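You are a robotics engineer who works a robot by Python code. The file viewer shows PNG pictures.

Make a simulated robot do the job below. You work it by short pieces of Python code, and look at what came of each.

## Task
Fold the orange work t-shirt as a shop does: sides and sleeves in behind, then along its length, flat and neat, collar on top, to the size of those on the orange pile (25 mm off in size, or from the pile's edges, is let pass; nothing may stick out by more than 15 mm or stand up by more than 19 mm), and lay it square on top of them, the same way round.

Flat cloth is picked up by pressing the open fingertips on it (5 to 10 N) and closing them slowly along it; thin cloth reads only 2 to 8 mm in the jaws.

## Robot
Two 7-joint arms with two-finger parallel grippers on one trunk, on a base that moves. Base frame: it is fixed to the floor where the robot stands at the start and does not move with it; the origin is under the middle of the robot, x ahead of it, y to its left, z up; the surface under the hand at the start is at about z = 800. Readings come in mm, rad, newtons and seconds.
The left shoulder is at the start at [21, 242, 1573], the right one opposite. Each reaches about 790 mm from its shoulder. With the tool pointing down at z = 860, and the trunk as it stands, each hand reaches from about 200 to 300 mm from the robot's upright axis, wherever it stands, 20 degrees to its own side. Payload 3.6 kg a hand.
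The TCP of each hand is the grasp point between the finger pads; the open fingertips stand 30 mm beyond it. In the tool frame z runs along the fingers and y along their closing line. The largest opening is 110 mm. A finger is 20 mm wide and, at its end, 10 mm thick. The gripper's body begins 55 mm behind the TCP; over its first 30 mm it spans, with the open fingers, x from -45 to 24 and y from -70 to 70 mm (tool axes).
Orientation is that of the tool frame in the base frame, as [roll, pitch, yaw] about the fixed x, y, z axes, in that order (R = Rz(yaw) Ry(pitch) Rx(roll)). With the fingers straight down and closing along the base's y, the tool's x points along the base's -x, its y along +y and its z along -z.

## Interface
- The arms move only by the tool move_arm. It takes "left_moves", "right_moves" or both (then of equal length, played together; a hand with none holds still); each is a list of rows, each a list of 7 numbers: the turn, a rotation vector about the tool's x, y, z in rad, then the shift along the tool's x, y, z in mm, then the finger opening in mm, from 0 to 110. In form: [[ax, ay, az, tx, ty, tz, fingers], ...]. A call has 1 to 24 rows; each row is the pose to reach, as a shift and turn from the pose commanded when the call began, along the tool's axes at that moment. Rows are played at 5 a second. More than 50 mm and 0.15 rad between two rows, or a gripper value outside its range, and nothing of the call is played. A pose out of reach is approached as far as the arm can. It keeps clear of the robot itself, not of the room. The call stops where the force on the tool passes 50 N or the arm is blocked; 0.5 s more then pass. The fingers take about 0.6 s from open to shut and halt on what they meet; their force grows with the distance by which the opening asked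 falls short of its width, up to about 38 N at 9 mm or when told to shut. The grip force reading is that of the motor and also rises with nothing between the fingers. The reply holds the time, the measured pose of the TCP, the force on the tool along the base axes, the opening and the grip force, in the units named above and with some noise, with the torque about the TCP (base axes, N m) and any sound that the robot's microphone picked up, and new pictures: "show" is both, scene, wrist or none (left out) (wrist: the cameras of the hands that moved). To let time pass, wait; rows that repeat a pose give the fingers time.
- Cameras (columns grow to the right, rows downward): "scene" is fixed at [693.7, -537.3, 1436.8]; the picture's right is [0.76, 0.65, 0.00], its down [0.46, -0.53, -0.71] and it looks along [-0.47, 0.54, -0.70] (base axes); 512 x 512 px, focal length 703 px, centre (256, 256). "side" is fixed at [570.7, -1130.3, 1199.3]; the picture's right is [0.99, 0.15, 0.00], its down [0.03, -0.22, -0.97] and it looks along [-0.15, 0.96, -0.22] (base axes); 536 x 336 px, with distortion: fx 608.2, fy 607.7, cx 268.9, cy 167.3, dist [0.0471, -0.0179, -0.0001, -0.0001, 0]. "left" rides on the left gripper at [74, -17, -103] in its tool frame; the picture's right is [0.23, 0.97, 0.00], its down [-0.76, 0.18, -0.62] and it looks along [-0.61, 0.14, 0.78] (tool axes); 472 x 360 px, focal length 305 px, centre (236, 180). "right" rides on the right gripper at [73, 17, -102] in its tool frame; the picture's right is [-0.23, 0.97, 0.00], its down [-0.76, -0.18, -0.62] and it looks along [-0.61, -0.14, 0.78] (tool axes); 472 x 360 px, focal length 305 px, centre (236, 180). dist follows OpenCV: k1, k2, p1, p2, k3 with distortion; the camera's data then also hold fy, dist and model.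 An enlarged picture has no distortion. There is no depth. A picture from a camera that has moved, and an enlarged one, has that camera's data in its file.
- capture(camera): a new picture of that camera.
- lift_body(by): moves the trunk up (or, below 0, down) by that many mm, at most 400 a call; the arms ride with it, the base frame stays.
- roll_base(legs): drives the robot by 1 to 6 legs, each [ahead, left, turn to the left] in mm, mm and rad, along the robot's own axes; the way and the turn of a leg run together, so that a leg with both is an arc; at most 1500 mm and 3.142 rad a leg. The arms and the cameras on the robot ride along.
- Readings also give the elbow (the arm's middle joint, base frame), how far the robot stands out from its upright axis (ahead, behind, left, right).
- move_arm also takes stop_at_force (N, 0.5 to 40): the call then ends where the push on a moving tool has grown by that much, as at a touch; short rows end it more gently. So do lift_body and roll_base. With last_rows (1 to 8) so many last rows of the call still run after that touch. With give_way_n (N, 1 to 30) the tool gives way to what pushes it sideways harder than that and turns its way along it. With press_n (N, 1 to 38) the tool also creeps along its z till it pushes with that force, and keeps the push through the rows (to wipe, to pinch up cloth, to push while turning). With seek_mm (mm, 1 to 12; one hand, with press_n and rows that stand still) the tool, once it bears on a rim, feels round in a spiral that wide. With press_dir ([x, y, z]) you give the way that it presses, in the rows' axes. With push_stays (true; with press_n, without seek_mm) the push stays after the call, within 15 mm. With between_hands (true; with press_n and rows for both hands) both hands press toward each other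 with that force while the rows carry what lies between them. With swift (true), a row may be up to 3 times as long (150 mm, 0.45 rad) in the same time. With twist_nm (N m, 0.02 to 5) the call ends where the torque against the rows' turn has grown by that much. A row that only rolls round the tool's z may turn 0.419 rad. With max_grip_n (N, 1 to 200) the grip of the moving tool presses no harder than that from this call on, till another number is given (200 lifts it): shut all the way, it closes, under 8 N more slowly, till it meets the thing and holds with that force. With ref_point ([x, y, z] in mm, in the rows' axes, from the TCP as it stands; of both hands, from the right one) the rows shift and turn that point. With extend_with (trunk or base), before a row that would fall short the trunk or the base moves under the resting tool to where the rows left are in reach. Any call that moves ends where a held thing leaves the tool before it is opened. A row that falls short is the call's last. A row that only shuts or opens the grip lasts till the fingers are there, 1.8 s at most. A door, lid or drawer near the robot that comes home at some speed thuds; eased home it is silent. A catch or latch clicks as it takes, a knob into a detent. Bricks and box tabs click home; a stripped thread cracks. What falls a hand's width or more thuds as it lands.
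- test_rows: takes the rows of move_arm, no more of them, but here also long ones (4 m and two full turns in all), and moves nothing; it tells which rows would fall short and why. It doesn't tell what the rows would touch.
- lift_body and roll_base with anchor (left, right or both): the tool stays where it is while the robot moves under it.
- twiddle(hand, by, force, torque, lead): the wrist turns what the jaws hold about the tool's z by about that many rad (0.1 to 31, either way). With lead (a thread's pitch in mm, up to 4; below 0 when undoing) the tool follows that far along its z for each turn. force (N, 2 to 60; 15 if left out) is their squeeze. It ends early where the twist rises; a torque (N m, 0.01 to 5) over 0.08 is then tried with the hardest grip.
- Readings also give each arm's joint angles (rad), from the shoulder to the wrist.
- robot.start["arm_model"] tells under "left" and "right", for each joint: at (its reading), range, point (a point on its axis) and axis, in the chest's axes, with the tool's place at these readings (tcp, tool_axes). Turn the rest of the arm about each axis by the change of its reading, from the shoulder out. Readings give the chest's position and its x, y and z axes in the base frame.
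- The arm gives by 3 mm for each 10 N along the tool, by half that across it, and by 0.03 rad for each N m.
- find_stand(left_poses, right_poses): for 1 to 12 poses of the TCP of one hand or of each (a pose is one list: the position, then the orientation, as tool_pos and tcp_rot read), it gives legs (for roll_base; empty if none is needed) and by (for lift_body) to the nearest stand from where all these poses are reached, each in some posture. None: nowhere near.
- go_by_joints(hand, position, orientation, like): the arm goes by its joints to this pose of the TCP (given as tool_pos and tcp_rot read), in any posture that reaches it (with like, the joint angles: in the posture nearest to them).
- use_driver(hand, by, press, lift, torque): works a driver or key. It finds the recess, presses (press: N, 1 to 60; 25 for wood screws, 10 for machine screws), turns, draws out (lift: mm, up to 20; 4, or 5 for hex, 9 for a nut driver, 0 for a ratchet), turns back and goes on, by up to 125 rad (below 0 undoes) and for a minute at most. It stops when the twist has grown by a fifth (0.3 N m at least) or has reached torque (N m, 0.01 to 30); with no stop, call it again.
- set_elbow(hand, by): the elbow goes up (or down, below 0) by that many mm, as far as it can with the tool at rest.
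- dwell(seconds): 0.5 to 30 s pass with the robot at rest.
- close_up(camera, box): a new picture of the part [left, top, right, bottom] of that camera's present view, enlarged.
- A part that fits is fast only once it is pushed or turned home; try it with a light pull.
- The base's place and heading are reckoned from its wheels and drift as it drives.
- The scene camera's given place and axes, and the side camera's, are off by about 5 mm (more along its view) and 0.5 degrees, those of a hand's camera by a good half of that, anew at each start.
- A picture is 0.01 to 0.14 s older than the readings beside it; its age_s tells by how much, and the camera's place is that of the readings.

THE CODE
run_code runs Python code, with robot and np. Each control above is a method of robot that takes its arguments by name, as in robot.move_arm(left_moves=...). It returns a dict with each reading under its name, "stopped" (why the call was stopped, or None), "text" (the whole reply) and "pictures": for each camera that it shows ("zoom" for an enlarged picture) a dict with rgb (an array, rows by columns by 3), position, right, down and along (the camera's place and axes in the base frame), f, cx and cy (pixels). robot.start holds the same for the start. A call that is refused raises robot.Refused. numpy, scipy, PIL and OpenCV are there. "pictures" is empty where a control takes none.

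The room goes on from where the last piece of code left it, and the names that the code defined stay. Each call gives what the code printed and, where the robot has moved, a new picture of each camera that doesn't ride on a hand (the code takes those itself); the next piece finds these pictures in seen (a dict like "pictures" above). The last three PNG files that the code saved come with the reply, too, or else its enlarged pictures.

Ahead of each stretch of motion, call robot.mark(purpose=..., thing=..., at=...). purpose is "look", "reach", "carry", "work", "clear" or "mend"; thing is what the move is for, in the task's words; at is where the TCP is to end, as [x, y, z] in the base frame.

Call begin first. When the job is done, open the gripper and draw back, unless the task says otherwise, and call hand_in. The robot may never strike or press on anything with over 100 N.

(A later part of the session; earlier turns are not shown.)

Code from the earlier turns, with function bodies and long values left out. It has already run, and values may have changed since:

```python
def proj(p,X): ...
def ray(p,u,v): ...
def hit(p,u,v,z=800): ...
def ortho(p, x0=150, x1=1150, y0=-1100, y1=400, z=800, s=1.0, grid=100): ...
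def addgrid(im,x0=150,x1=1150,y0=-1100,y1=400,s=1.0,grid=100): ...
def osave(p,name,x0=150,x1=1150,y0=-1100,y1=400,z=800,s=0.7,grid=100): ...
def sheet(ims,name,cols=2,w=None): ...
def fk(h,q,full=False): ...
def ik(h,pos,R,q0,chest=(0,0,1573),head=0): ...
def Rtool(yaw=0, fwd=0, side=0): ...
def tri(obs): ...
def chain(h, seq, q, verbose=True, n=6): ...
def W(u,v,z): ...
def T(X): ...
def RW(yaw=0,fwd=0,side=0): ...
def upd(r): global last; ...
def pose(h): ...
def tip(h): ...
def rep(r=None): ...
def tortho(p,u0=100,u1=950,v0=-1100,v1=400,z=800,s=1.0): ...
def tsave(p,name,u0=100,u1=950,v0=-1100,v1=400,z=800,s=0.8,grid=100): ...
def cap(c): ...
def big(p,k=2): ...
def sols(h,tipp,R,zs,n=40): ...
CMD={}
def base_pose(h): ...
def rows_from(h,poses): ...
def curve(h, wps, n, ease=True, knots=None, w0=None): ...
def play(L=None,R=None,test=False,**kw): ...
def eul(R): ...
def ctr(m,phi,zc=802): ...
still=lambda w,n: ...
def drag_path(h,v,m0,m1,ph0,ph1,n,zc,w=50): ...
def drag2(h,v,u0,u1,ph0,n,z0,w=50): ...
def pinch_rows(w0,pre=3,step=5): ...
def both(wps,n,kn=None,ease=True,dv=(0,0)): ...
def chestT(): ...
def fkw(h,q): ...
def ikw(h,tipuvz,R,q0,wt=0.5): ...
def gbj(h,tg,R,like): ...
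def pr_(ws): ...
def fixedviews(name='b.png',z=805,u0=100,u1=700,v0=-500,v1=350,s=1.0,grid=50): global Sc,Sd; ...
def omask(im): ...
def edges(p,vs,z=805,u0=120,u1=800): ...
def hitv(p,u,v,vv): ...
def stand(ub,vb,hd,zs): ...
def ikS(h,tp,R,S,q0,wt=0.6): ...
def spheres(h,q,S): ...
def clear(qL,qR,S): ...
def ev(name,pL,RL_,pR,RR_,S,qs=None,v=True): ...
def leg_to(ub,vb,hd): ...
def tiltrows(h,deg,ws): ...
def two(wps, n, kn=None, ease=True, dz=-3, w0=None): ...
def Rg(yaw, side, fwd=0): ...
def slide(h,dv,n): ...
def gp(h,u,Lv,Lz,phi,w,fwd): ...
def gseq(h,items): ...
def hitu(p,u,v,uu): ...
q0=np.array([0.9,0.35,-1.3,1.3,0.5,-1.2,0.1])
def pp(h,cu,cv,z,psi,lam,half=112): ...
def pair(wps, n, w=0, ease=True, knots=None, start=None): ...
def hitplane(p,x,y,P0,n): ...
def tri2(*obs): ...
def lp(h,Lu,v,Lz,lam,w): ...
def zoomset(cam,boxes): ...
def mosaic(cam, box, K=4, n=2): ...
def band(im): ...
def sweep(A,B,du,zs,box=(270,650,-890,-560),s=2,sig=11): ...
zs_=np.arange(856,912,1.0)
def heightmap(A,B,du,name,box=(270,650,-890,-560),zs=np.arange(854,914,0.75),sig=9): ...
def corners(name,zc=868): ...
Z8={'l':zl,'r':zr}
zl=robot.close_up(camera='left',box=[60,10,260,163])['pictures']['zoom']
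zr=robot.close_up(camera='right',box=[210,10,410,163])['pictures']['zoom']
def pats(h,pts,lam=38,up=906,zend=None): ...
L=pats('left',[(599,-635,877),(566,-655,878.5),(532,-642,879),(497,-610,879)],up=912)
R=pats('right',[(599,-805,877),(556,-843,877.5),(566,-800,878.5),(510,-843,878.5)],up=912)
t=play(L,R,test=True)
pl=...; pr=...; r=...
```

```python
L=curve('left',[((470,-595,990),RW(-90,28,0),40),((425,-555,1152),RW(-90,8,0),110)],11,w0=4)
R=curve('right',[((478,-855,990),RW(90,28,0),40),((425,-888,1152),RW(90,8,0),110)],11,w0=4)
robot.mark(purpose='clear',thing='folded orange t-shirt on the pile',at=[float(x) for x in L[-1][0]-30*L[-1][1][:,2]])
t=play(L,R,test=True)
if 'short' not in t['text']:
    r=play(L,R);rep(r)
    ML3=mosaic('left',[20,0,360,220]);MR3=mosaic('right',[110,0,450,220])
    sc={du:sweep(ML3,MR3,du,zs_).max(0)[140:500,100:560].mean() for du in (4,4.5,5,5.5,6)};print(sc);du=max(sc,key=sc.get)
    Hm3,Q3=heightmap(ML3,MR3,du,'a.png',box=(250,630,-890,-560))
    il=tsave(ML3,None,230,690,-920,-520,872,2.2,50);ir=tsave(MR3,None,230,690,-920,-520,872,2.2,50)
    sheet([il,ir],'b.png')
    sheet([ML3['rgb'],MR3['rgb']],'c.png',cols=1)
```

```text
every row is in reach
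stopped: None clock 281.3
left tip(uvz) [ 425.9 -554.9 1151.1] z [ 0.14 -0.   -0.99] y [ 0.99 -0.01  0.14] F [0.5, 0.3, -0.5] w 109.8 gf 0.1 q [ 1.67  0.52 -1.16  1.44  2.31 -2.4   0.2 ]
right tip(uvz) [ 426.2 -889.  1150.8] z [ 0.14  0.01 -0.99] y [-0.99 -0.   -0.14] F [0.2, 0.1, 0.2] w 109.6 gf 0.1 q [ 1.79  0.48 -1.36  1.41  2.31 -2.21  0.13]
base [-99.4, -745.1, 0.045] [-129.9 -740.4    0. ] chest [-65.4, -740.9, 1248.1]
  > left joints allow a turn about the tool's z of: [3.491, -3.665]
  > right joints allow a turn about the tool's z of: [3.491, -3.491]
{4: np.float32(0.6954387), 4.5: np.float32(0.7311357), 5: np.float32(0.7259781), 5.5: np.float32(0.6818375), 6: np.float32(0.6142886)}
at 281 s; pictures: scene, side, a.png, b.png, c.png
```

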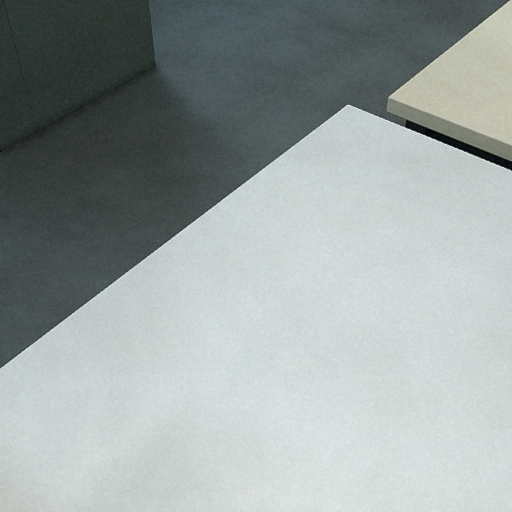

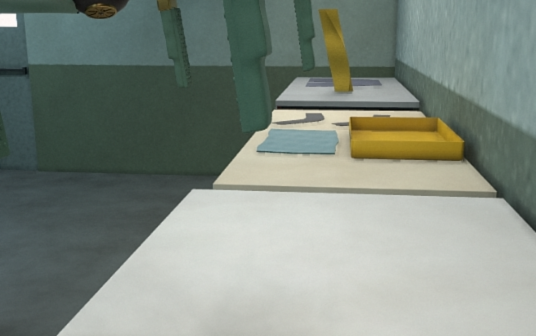

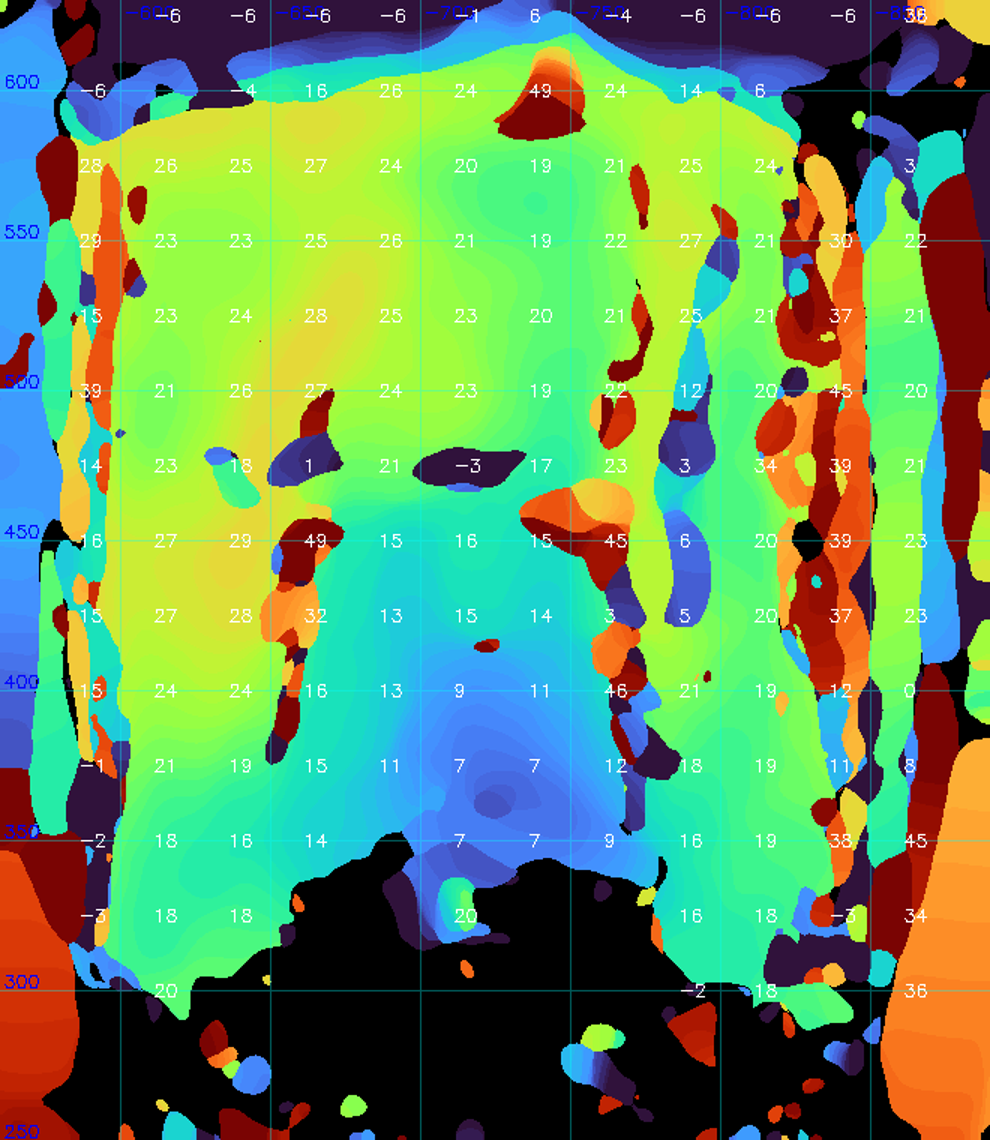

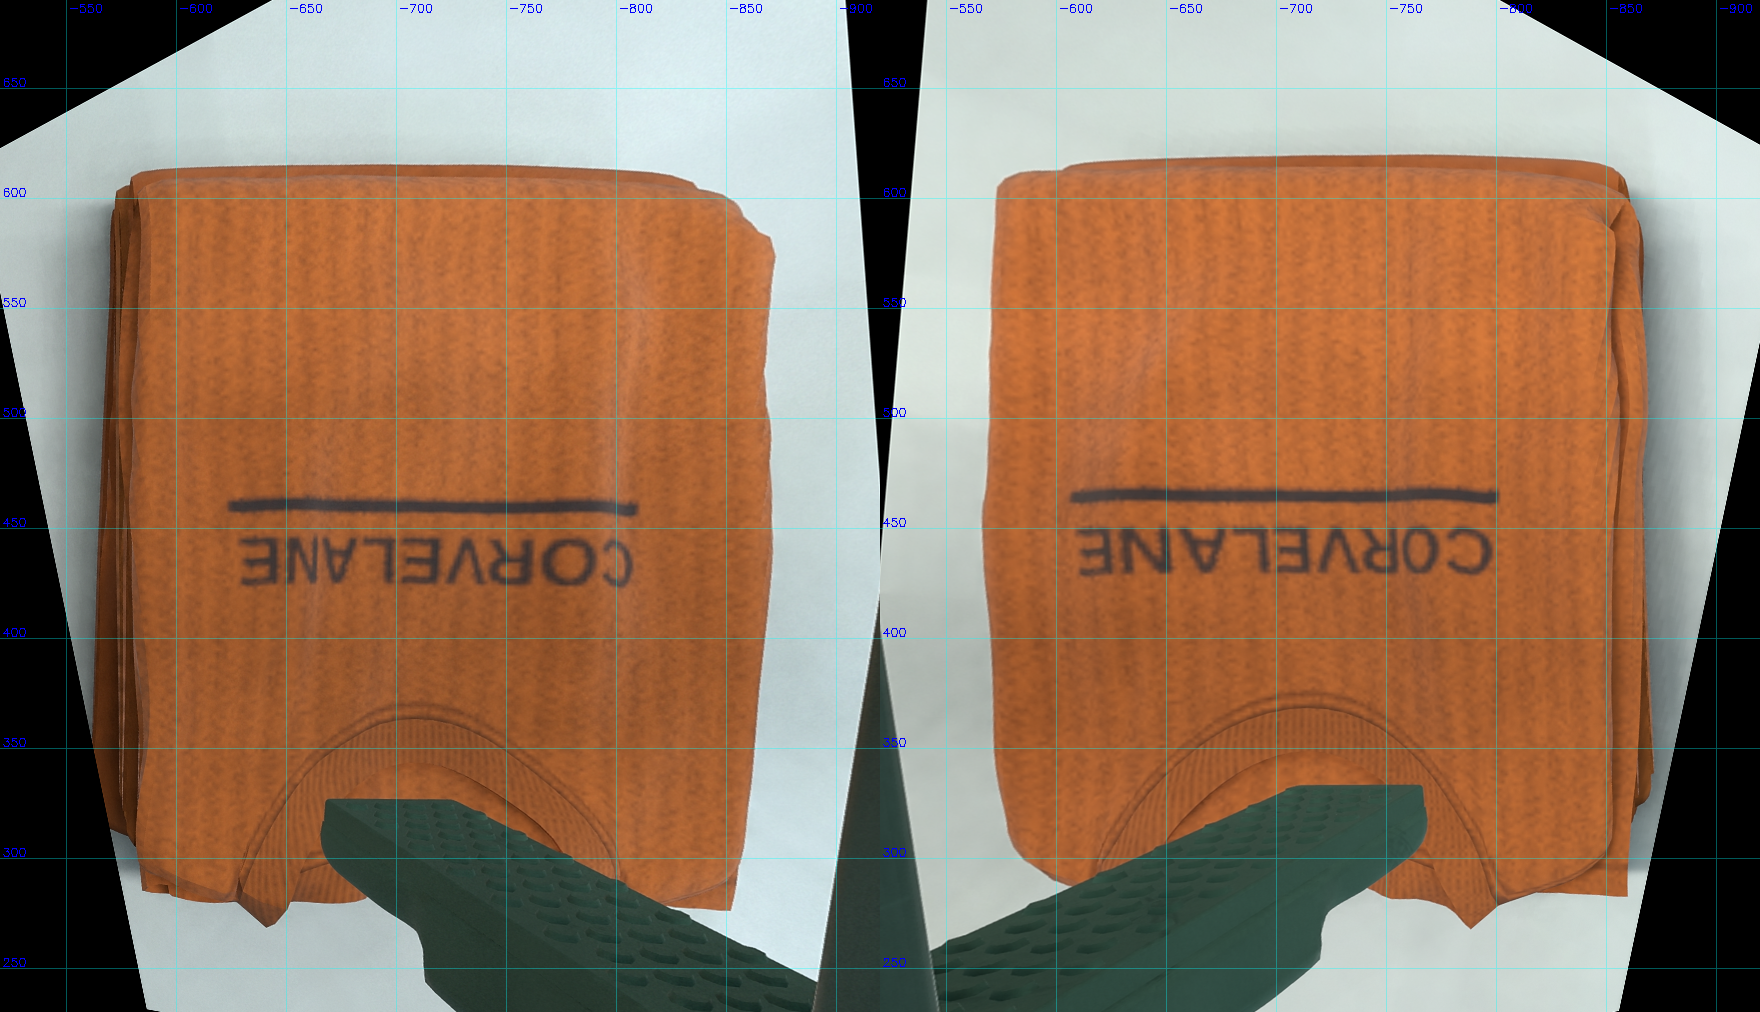

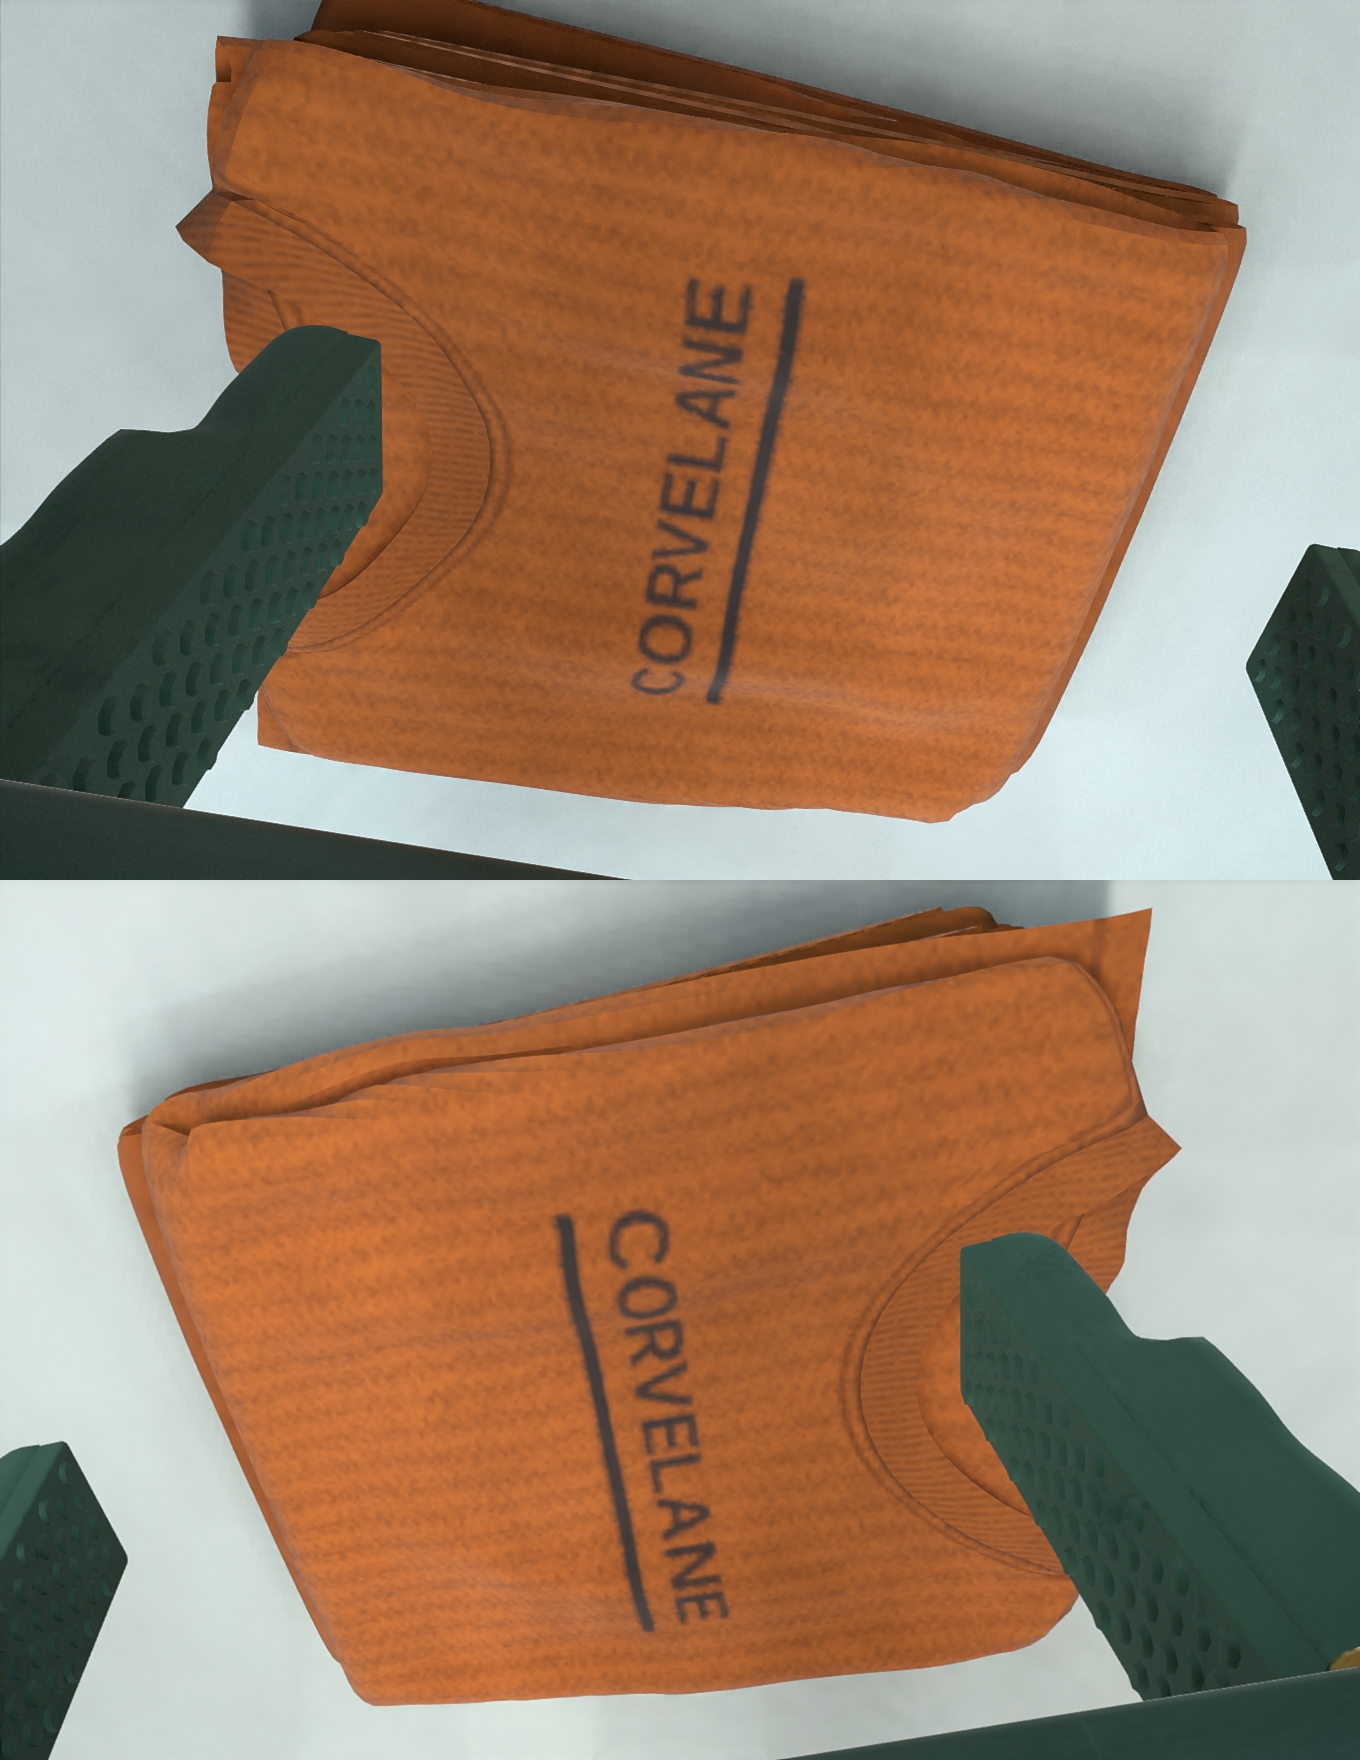

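```python
L=curve('left',[((540,-585,1010),RW(-90,28,0),50),((598,-597,905),RW(-90,38,0),4),((601,-597,890),RW(-90,38,0),4)],12,w0=110)
R=curve('right',[((540,-860,1010),RW(90,28,0),50),((594,-842,905),RW(90,38,0),4),((597,-842,890),RW(90,38,0),4)],12,w0=110)
for P_,u,v,yaw in((L,601,-597,-90),(R,597,-842,90)):
    P_+=[(W(u,v,z),RW(yaw,38,0),4) for z in (882,877,875,875)]
robot.mark(purpose='reach',thing='fold end of the orange t-shirt',at=[float(x) for x in L[-1][0]-30*L[-1][1][:,2]])
t=play(L,R,test=True)
def foldview(name):
    a=robot.close_up(camera='left',box=[130,30,310,167])['pictures']['zoom'];b=robot.close_up(camera='right',box=[160,30,340,167])['pictures']['zoom']
    ia=tsave(a,None,550,650,-640,-540,866,6,10);ib=tsave(b,None,550,650,-890,-790,866,6,10)
    sheet([ia,ib],name);return a,b
if 'short' not in t['text']:
    r=play(L,R);rep(r)
    F0=foldview('a.png')
    L=curve('left',[((609,-597,875),RW(-90,38,0),4)],5,ease=False)
    R=curve('right',[((609,-842,875),RW(90,38,0),4)],5,ease=False)
    robot.mark(purpose='work',thing='folded orange t-shirt (square it on the pile)',at=[float(x) for x in L[-1][0]-30*L[-1][1][:,2]])
    r=play(L,R);rep(r)
    F1=foldview('b.png')
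```

```text
every row is in reach
stopped: None clock 285.0
left tip(uvz) [ 601.1 -597.   875.7] z [ 0.62  0.   -0.79] y [ 0.79 -0.01  0.62] F [0.7, 0.5, 2.3] w 3.6 gf 0.1 q [ 1.18  0.1  -1.12  0.65  0.84 -0.98 -0.66]
right tip(uvz) [ 596.8 -841.9  876.1] z [ 0.62  0.01 -0.79] y [-0.79  0.   -0.62] F [-0.5, -0.7, 6.0] w 4.8 gf 0.2 q [ 1.25  0.07 -1.35  0.64  0.96 -0.95 -0.52]
base [-99.5, -745.1, 0.045] [-130.  -740.4    0. ] chest [-67.0, -740.6, 1248.5]
  > left joints allow a turn about the tool's z of: [2.443, -4.363]
  > right joints allow a turn about the tool's z of: [3.84, -2.618]
stopped: None clock 286.4
left tip(uvz) [ 608.9 -597.1  875.1] z [ 0.62  0.   -0.79] y [ 0.79 -0.01  0.62] F [-0.3, 0.7, 1.7] w 3.8 gf 0.0 q [ 1.21  0.05 -1.12  0.52  0.86 -0.92 -0.74]
right tip(uvz) [ 608.1 -841.8  874.8] z [ 0.62  0.01 -0.79] y [-0.79  0.   -0.62] F [-1.9, 0.4, 4.6] w 5.0 gf 0.1 q [ 1.27 -0.03 -1.33  0.42  1.   -0.86 -0.67]
base [-99.4, -745.1, 0.047] [-129.9 -740.4    0. ] chest [-67.0, -740.8, 1248.4]
  > left joints allow a turn about the tool's z of: [2.269, -4.014]
  > right joints allow a turn about the tool's z of: [3.84, -2.269]
at 286 s; pictures: scene, side, a.png, b.png
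```

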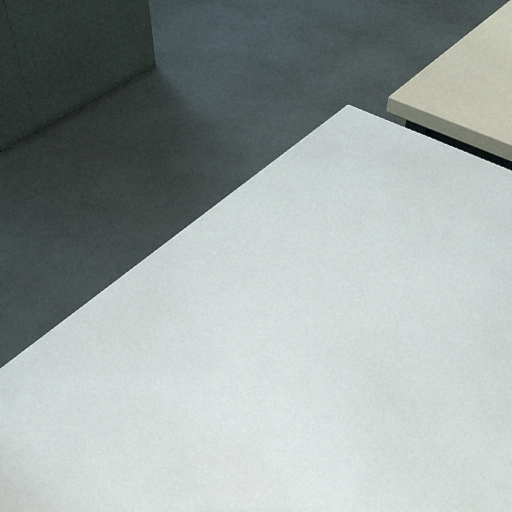

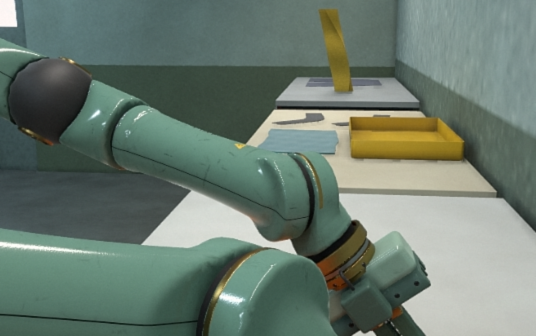

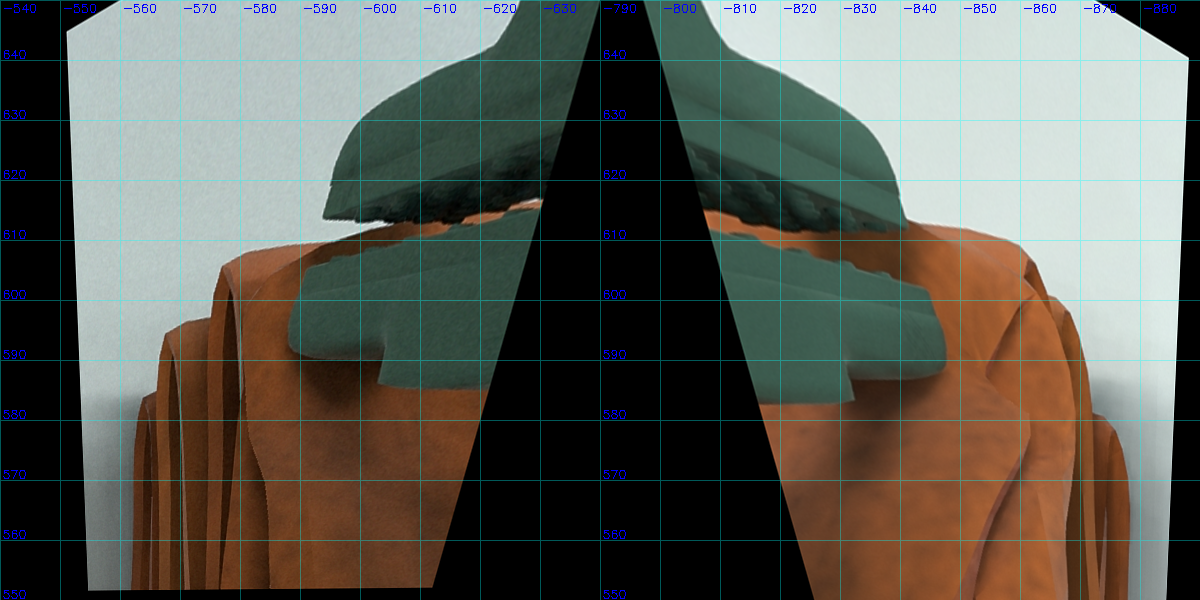

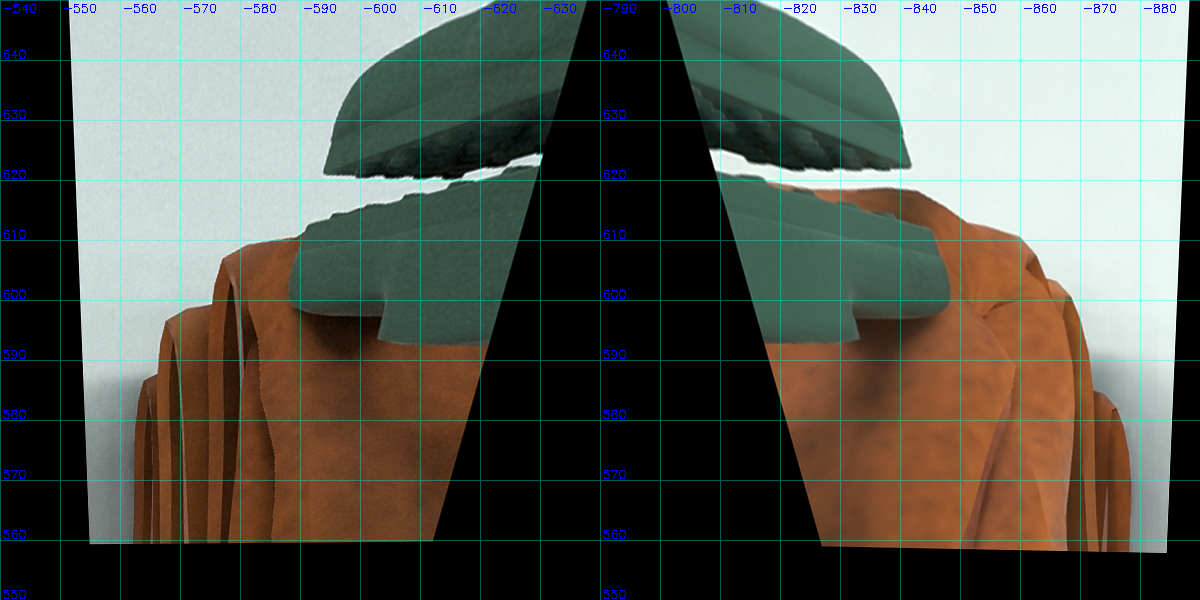

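```python
L=curve('left',[((606,-597,892),RW(-90,38,0),4),((581,-598,918),RW(-90,38,0),4)],4,ease='in')
R=curve('right',[((605,-842,894),RW(90,38,0),4),((577,-841,922),RW(90,38,0),4)],4,ease='in')
robot.mark(purpose='clear',thing='fold end of the orange t-shirt',at=[float(x) for x in L[-1][0]-30*L[-1][1][:,2]])
r=play(L,R);rep(r)
Z9={'l':zl,'r':zr}
zl=robot.close_up(camera='left',box=[60,10,260,163])['pictures']['zoom'];zr=robot.close_up(camera='right',box=[210,10,410,163])['pictures']['zoom']
sheet([big(zl,2),big(zr,2)],'a.png')
ia=tsave(zl,None,520,640,-660,-540,872,5,10);ib=tsave(zr,None,520,640,-890,-770,872,5,10)
sheet([ia,ib],'b.png')
```

```text
stopped: None clock 287.7
left tip(uvz) [ 582.  -597.6  916.7] z [ 0.62  0.   -0.79] y [ 0.79 -0.01  0.62] F [0.9, 0.1, -1.0] w 4.0 gf 0.1 q [ 1.16  0.23 -1.08  0.99  0.87 -1.23 -0.49]
right tip(uvz) [ 577.  -841.3  920. ] z [ 0.62  0.01 -0.79] y [-0.79  0.   -0.62] F [0.2, -0.1, -0.2] w 5.2 gf 0.2 q [ 1.28  0.22 -1.36  0.99  1.   -1.18 -0.31]
base [-99.4, -745.1, 0.045] [-129.9 -740.4    0. ] chest [-65.5, -740.7, 1248.9]
  > left joints allow a turn about the tool's z of: [2.793, -4.189]
  > right joints allow a turn about the tool's z of: [4.189, -2.793]
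at 288 s; pictures: scene, side, a.png, b.png
```

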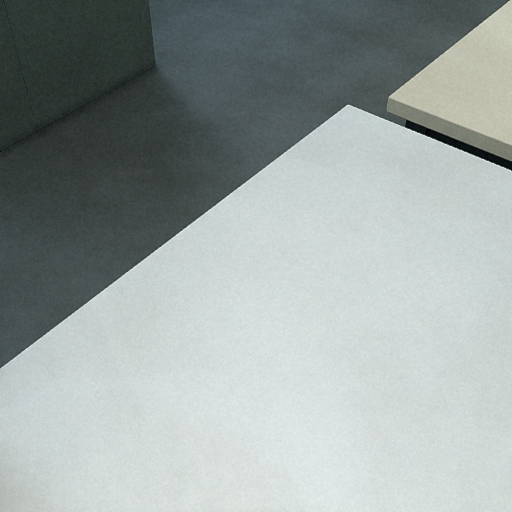

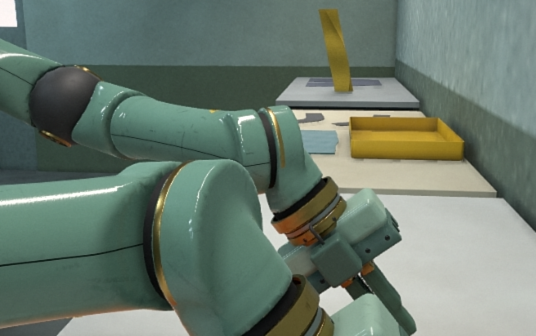

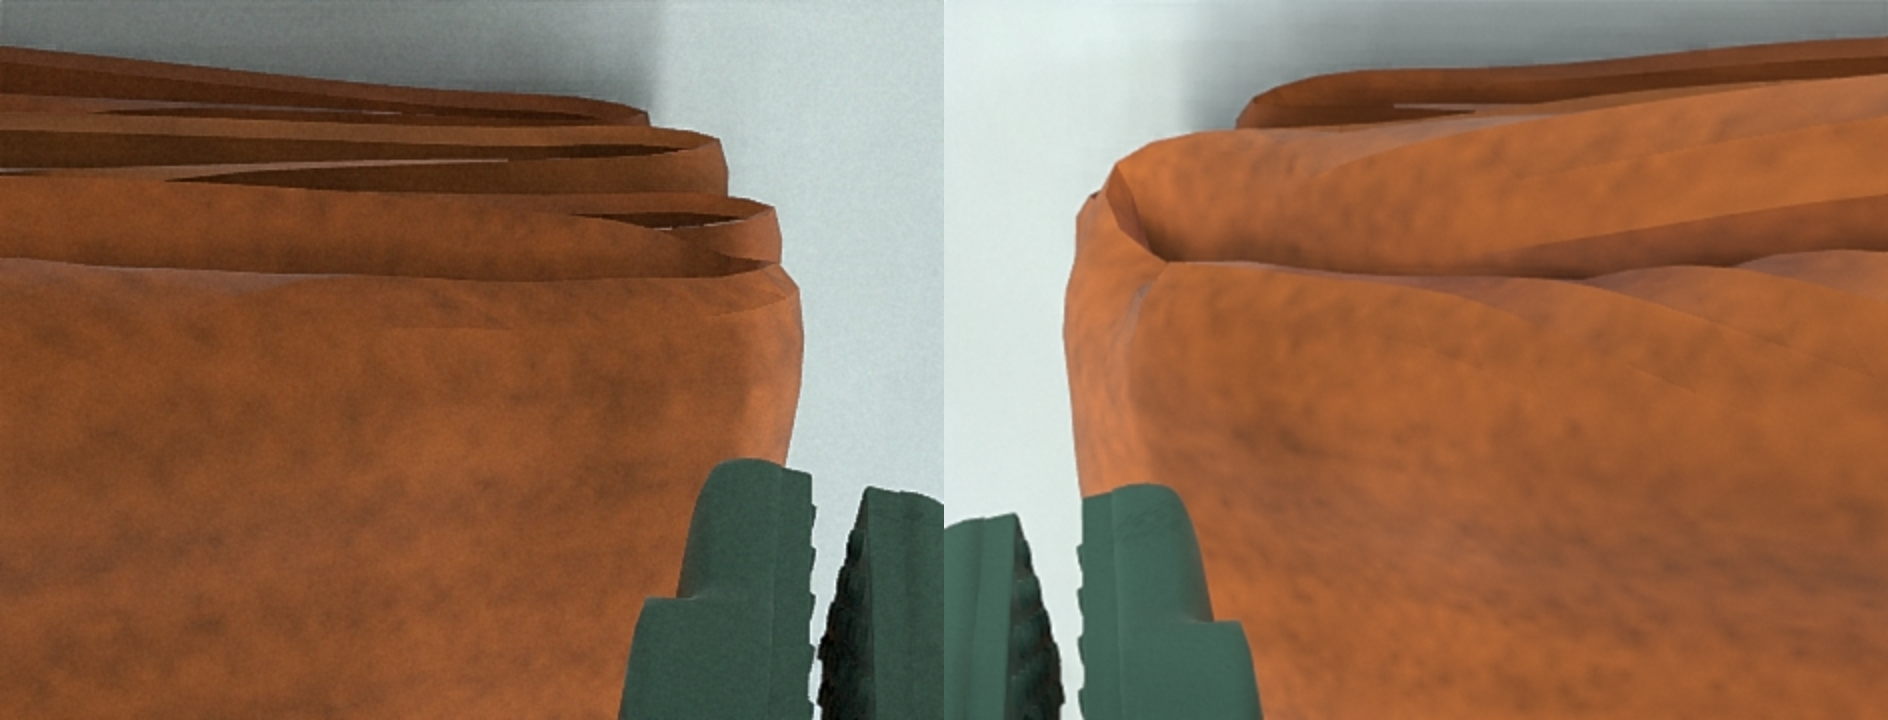

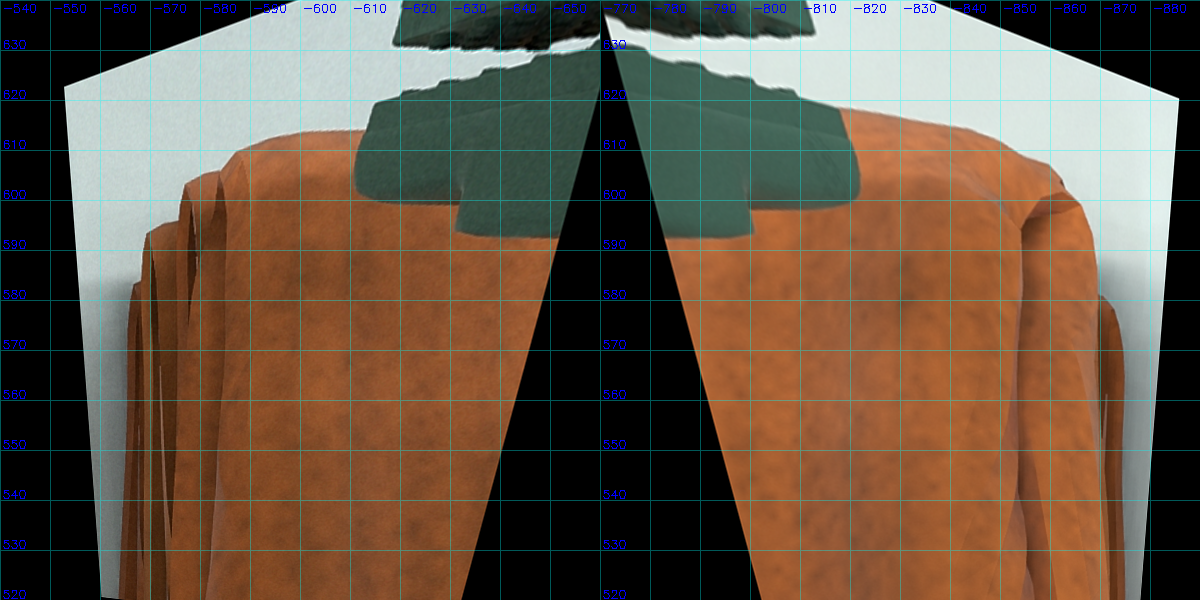

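```python
S=stand(-130,-740.4,0.25,1248)
for lam,u in((20,290),(35,280),(46,275),(60,280)):
    ev('lam%d'%lam,(u,-592,868),Rtool(-90,lam,0),(u,-852,868),Rtool(90,lam,0),S,(q0,q0))
L=curve('left',[((440,-594,945),RW(-90,32,0),10),((285,-592,922),RW(-90,25,0),26)],11,w0=4)
R=curve('right',[((440,-848,945),RW(90,32,0),10),((285,-850,922),RW(90,25,0),26)],11,w0=4)
robot.mark(purpose='reach',thing='hem corners of the orange t-shirt',at=[float(x) for x in L[-1][0]-30*L[-1][1][:,2]])
t=play(L,R,test=True)
if 'short' not in t['text']:
    r=play(L,R);rep(r)
    pl=cap('left');pr=cap('right');P11={'l':pl,'r':pr}
    sheet([big(pl,2),big(pr,2)],'a.png')
    a=robot.close_up(camera='left',box=[90,0,310,168])['pictures']['zoom'];b=robot.close_up(camera='right',box=[170,0,390,168])['pictures']['zoom']
    sheet([tsave(a,None,250,370,-660,-540,868,5,10),tsave(b,None,250,370,-890,-770,868,5,10)],'b.png')
```

```text
lam20    eL 0 eR 0 arm-arm 144 torso 125 low 1006 [ 0.94  0.7  -1.35  2.09  1.21 -1.84  0.33] [ 0.9   0.58 -1.31  2.05  1.22 -1.95  0.4 ]
lam35    eL 0 eR 0 arm-arm 144 torso 69 low 965 [ 0.71  0.72 -1.3   2.22  0.77 -1.85  0.37] [ 0.67  0.59 -1.26  2.18  0.77 -1.96  0.39]
lam46    eL 0 eR 0 arm-arm 144 torso 36 low 943 [ 0.55  0.72 -1.28  2.25  0.39 -1.78  0.35] [ 0.51  0.59 -1.26  2.21  0.39 -1.87  0.34]
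lam60    eL 0 eR 0 arm-arm 144 torso 15 low 930 [ 0.46  0.72 -1.36  2.18 -0.04 -1.65  0.42] [ 0.45  0.6  -1.35  2.14 -0.03 -1.73  0.41]
every row is in reach
stopped: None clock 290.5
left tip(uvz) [ 285.4 -590.8  921.3] z [ 0.43  0.   -0.9 ] y [ 0.9  -0.    0.43] F [1.0, 0.1, -0.8] w 24.6 gf 0.0 q [ 0.86  0.68 -1.16  2.25  1.28 -2.11  0.43]
right tip(uvz) [ 285.  -850.1  920.6] z [ 0.42  0.   -0.91] y [-0.91 -0.   -0.42] F [-0.3, 0.0, 0.0] w 26.0 gf 0.0 q [ 1.16  0.63 -1.5   2.21  1.32 -1.97  0.61]
base [-99.4, -745.1, 0.045] [-129.9 -740.4    0. ] chest [-65.9, -741.0, 1247.8]
  > left joints allow a turn about the tool's z of: [3.491, -3.316]
  > right joints allow a turn about the tool's z of: [3.142, -4.014]
at 291 s; pictures: scene, side, a.png, b.png
```

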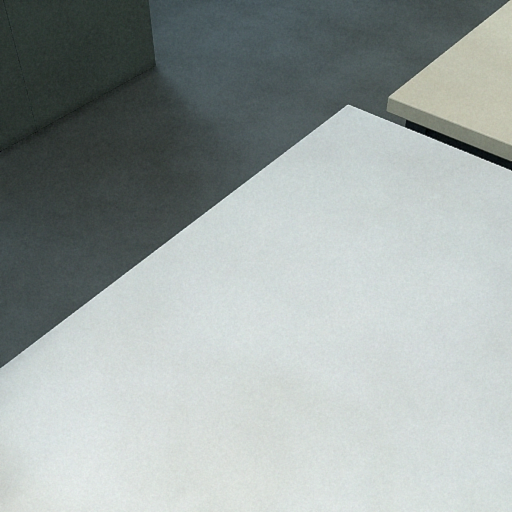

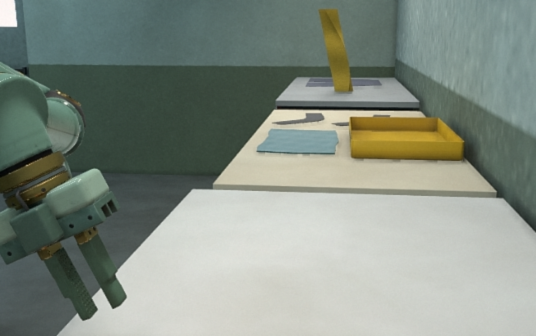

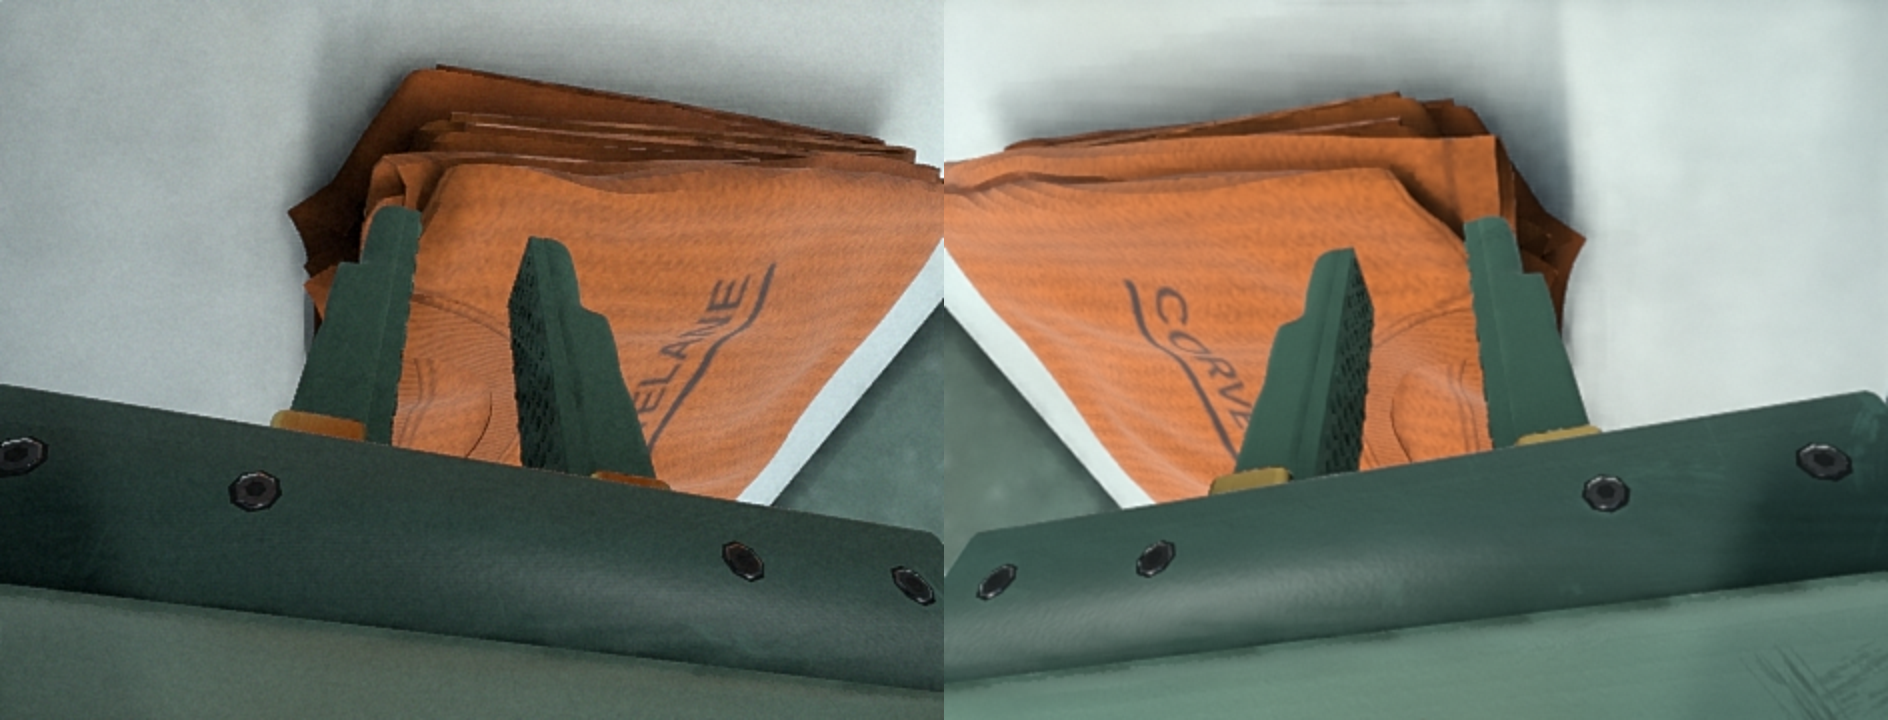

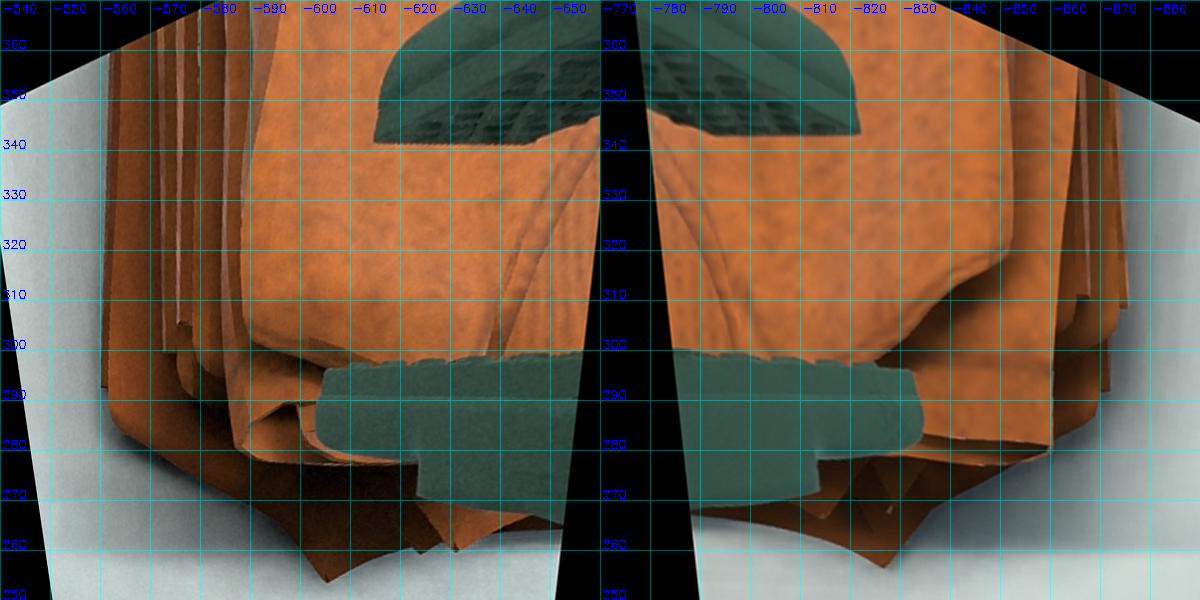

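```python
def lq(h,Lu,v,Lz,lam,w,wg=None):
    # pose by the tip of the lower (rear) pad
    R=RW(-90 if h=='left' else 90,lam,0);a=np.radians(lam);g=w if wg is None else wg
    return (W(Lu+g/2*np.cos(a),v,Lz+g/2*np.sin(a)),R,w)
def cv_(h,items,n,**k):
    return curve(h,[(tuple(T(p[0])),p[1],p[2]) for p in [lq(h,*it) for it in items]],n,**k)
A0=(robot.close_up(camera='left',box=[150,50,270,142])['pictures']['zoom'],robot.close_up(camera='right',box=[200,45,320,137])['pictures']['zoom'])
L=cv_('left',[(272,-603,882,40,28)],5,w0=26);R=cv_('right',[(272,-838,882,40,28)],5,w0=26)
robot.mark(purpose='mend',thing='shoulders of the folded orange t-shirt',at=[float(x) for x in lq('left',312,-603,873,40,28)[0]-30*RW(-90,40,0)[:,2]])
t=play(L,R,test=True)
if 'short' not in t['text']:
    r=play(L,R);rep(r)
    A1=(robot.close_up(camera='left',box=[160,40,280,132])['pictures']['zoom'],robot.close_up(camera='right',box=[190,40,310,132])['pictures']['zoom'])
    sheet([big(z,2) for z in A0+A1],'a.png')
```

```text
every row is in reach
stopped: None clock 292.1
left tip(uvz) [ 283.3 -601.7  889.5] z [ 0.64 -0.   -0.76] y [ 0.76 -0.01  0.64] F [1.3, 0.1, -0.8] w 27.5 gf 0.0 q [ 0.71  0.68 -1.3   2.27  0.7  -1.92  0.41]
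right tip(uvz) [ 282.6 -838.2  890. ] z [ 0.64  0.   -0.77] y [-0.77 -0.   -0.64] F [0.0, -0.3, -0.1] w 29.0 gf 0.1 q [ 1.02  0.59 -1.63  2.22  0.84 -1.98  0.72]
base [-99.4, -745.1, 0.045] [-129.9 -740.4    0. ] chest [-65.9, -740.9, 1247.8]
  > left joints allow a turn about the tool's z of: [4.363, -3.316]
  > right joints allow a turn about the tool's z of: [3.491, -4.363]
at 292 s; pictures: scene, side, a.png
```

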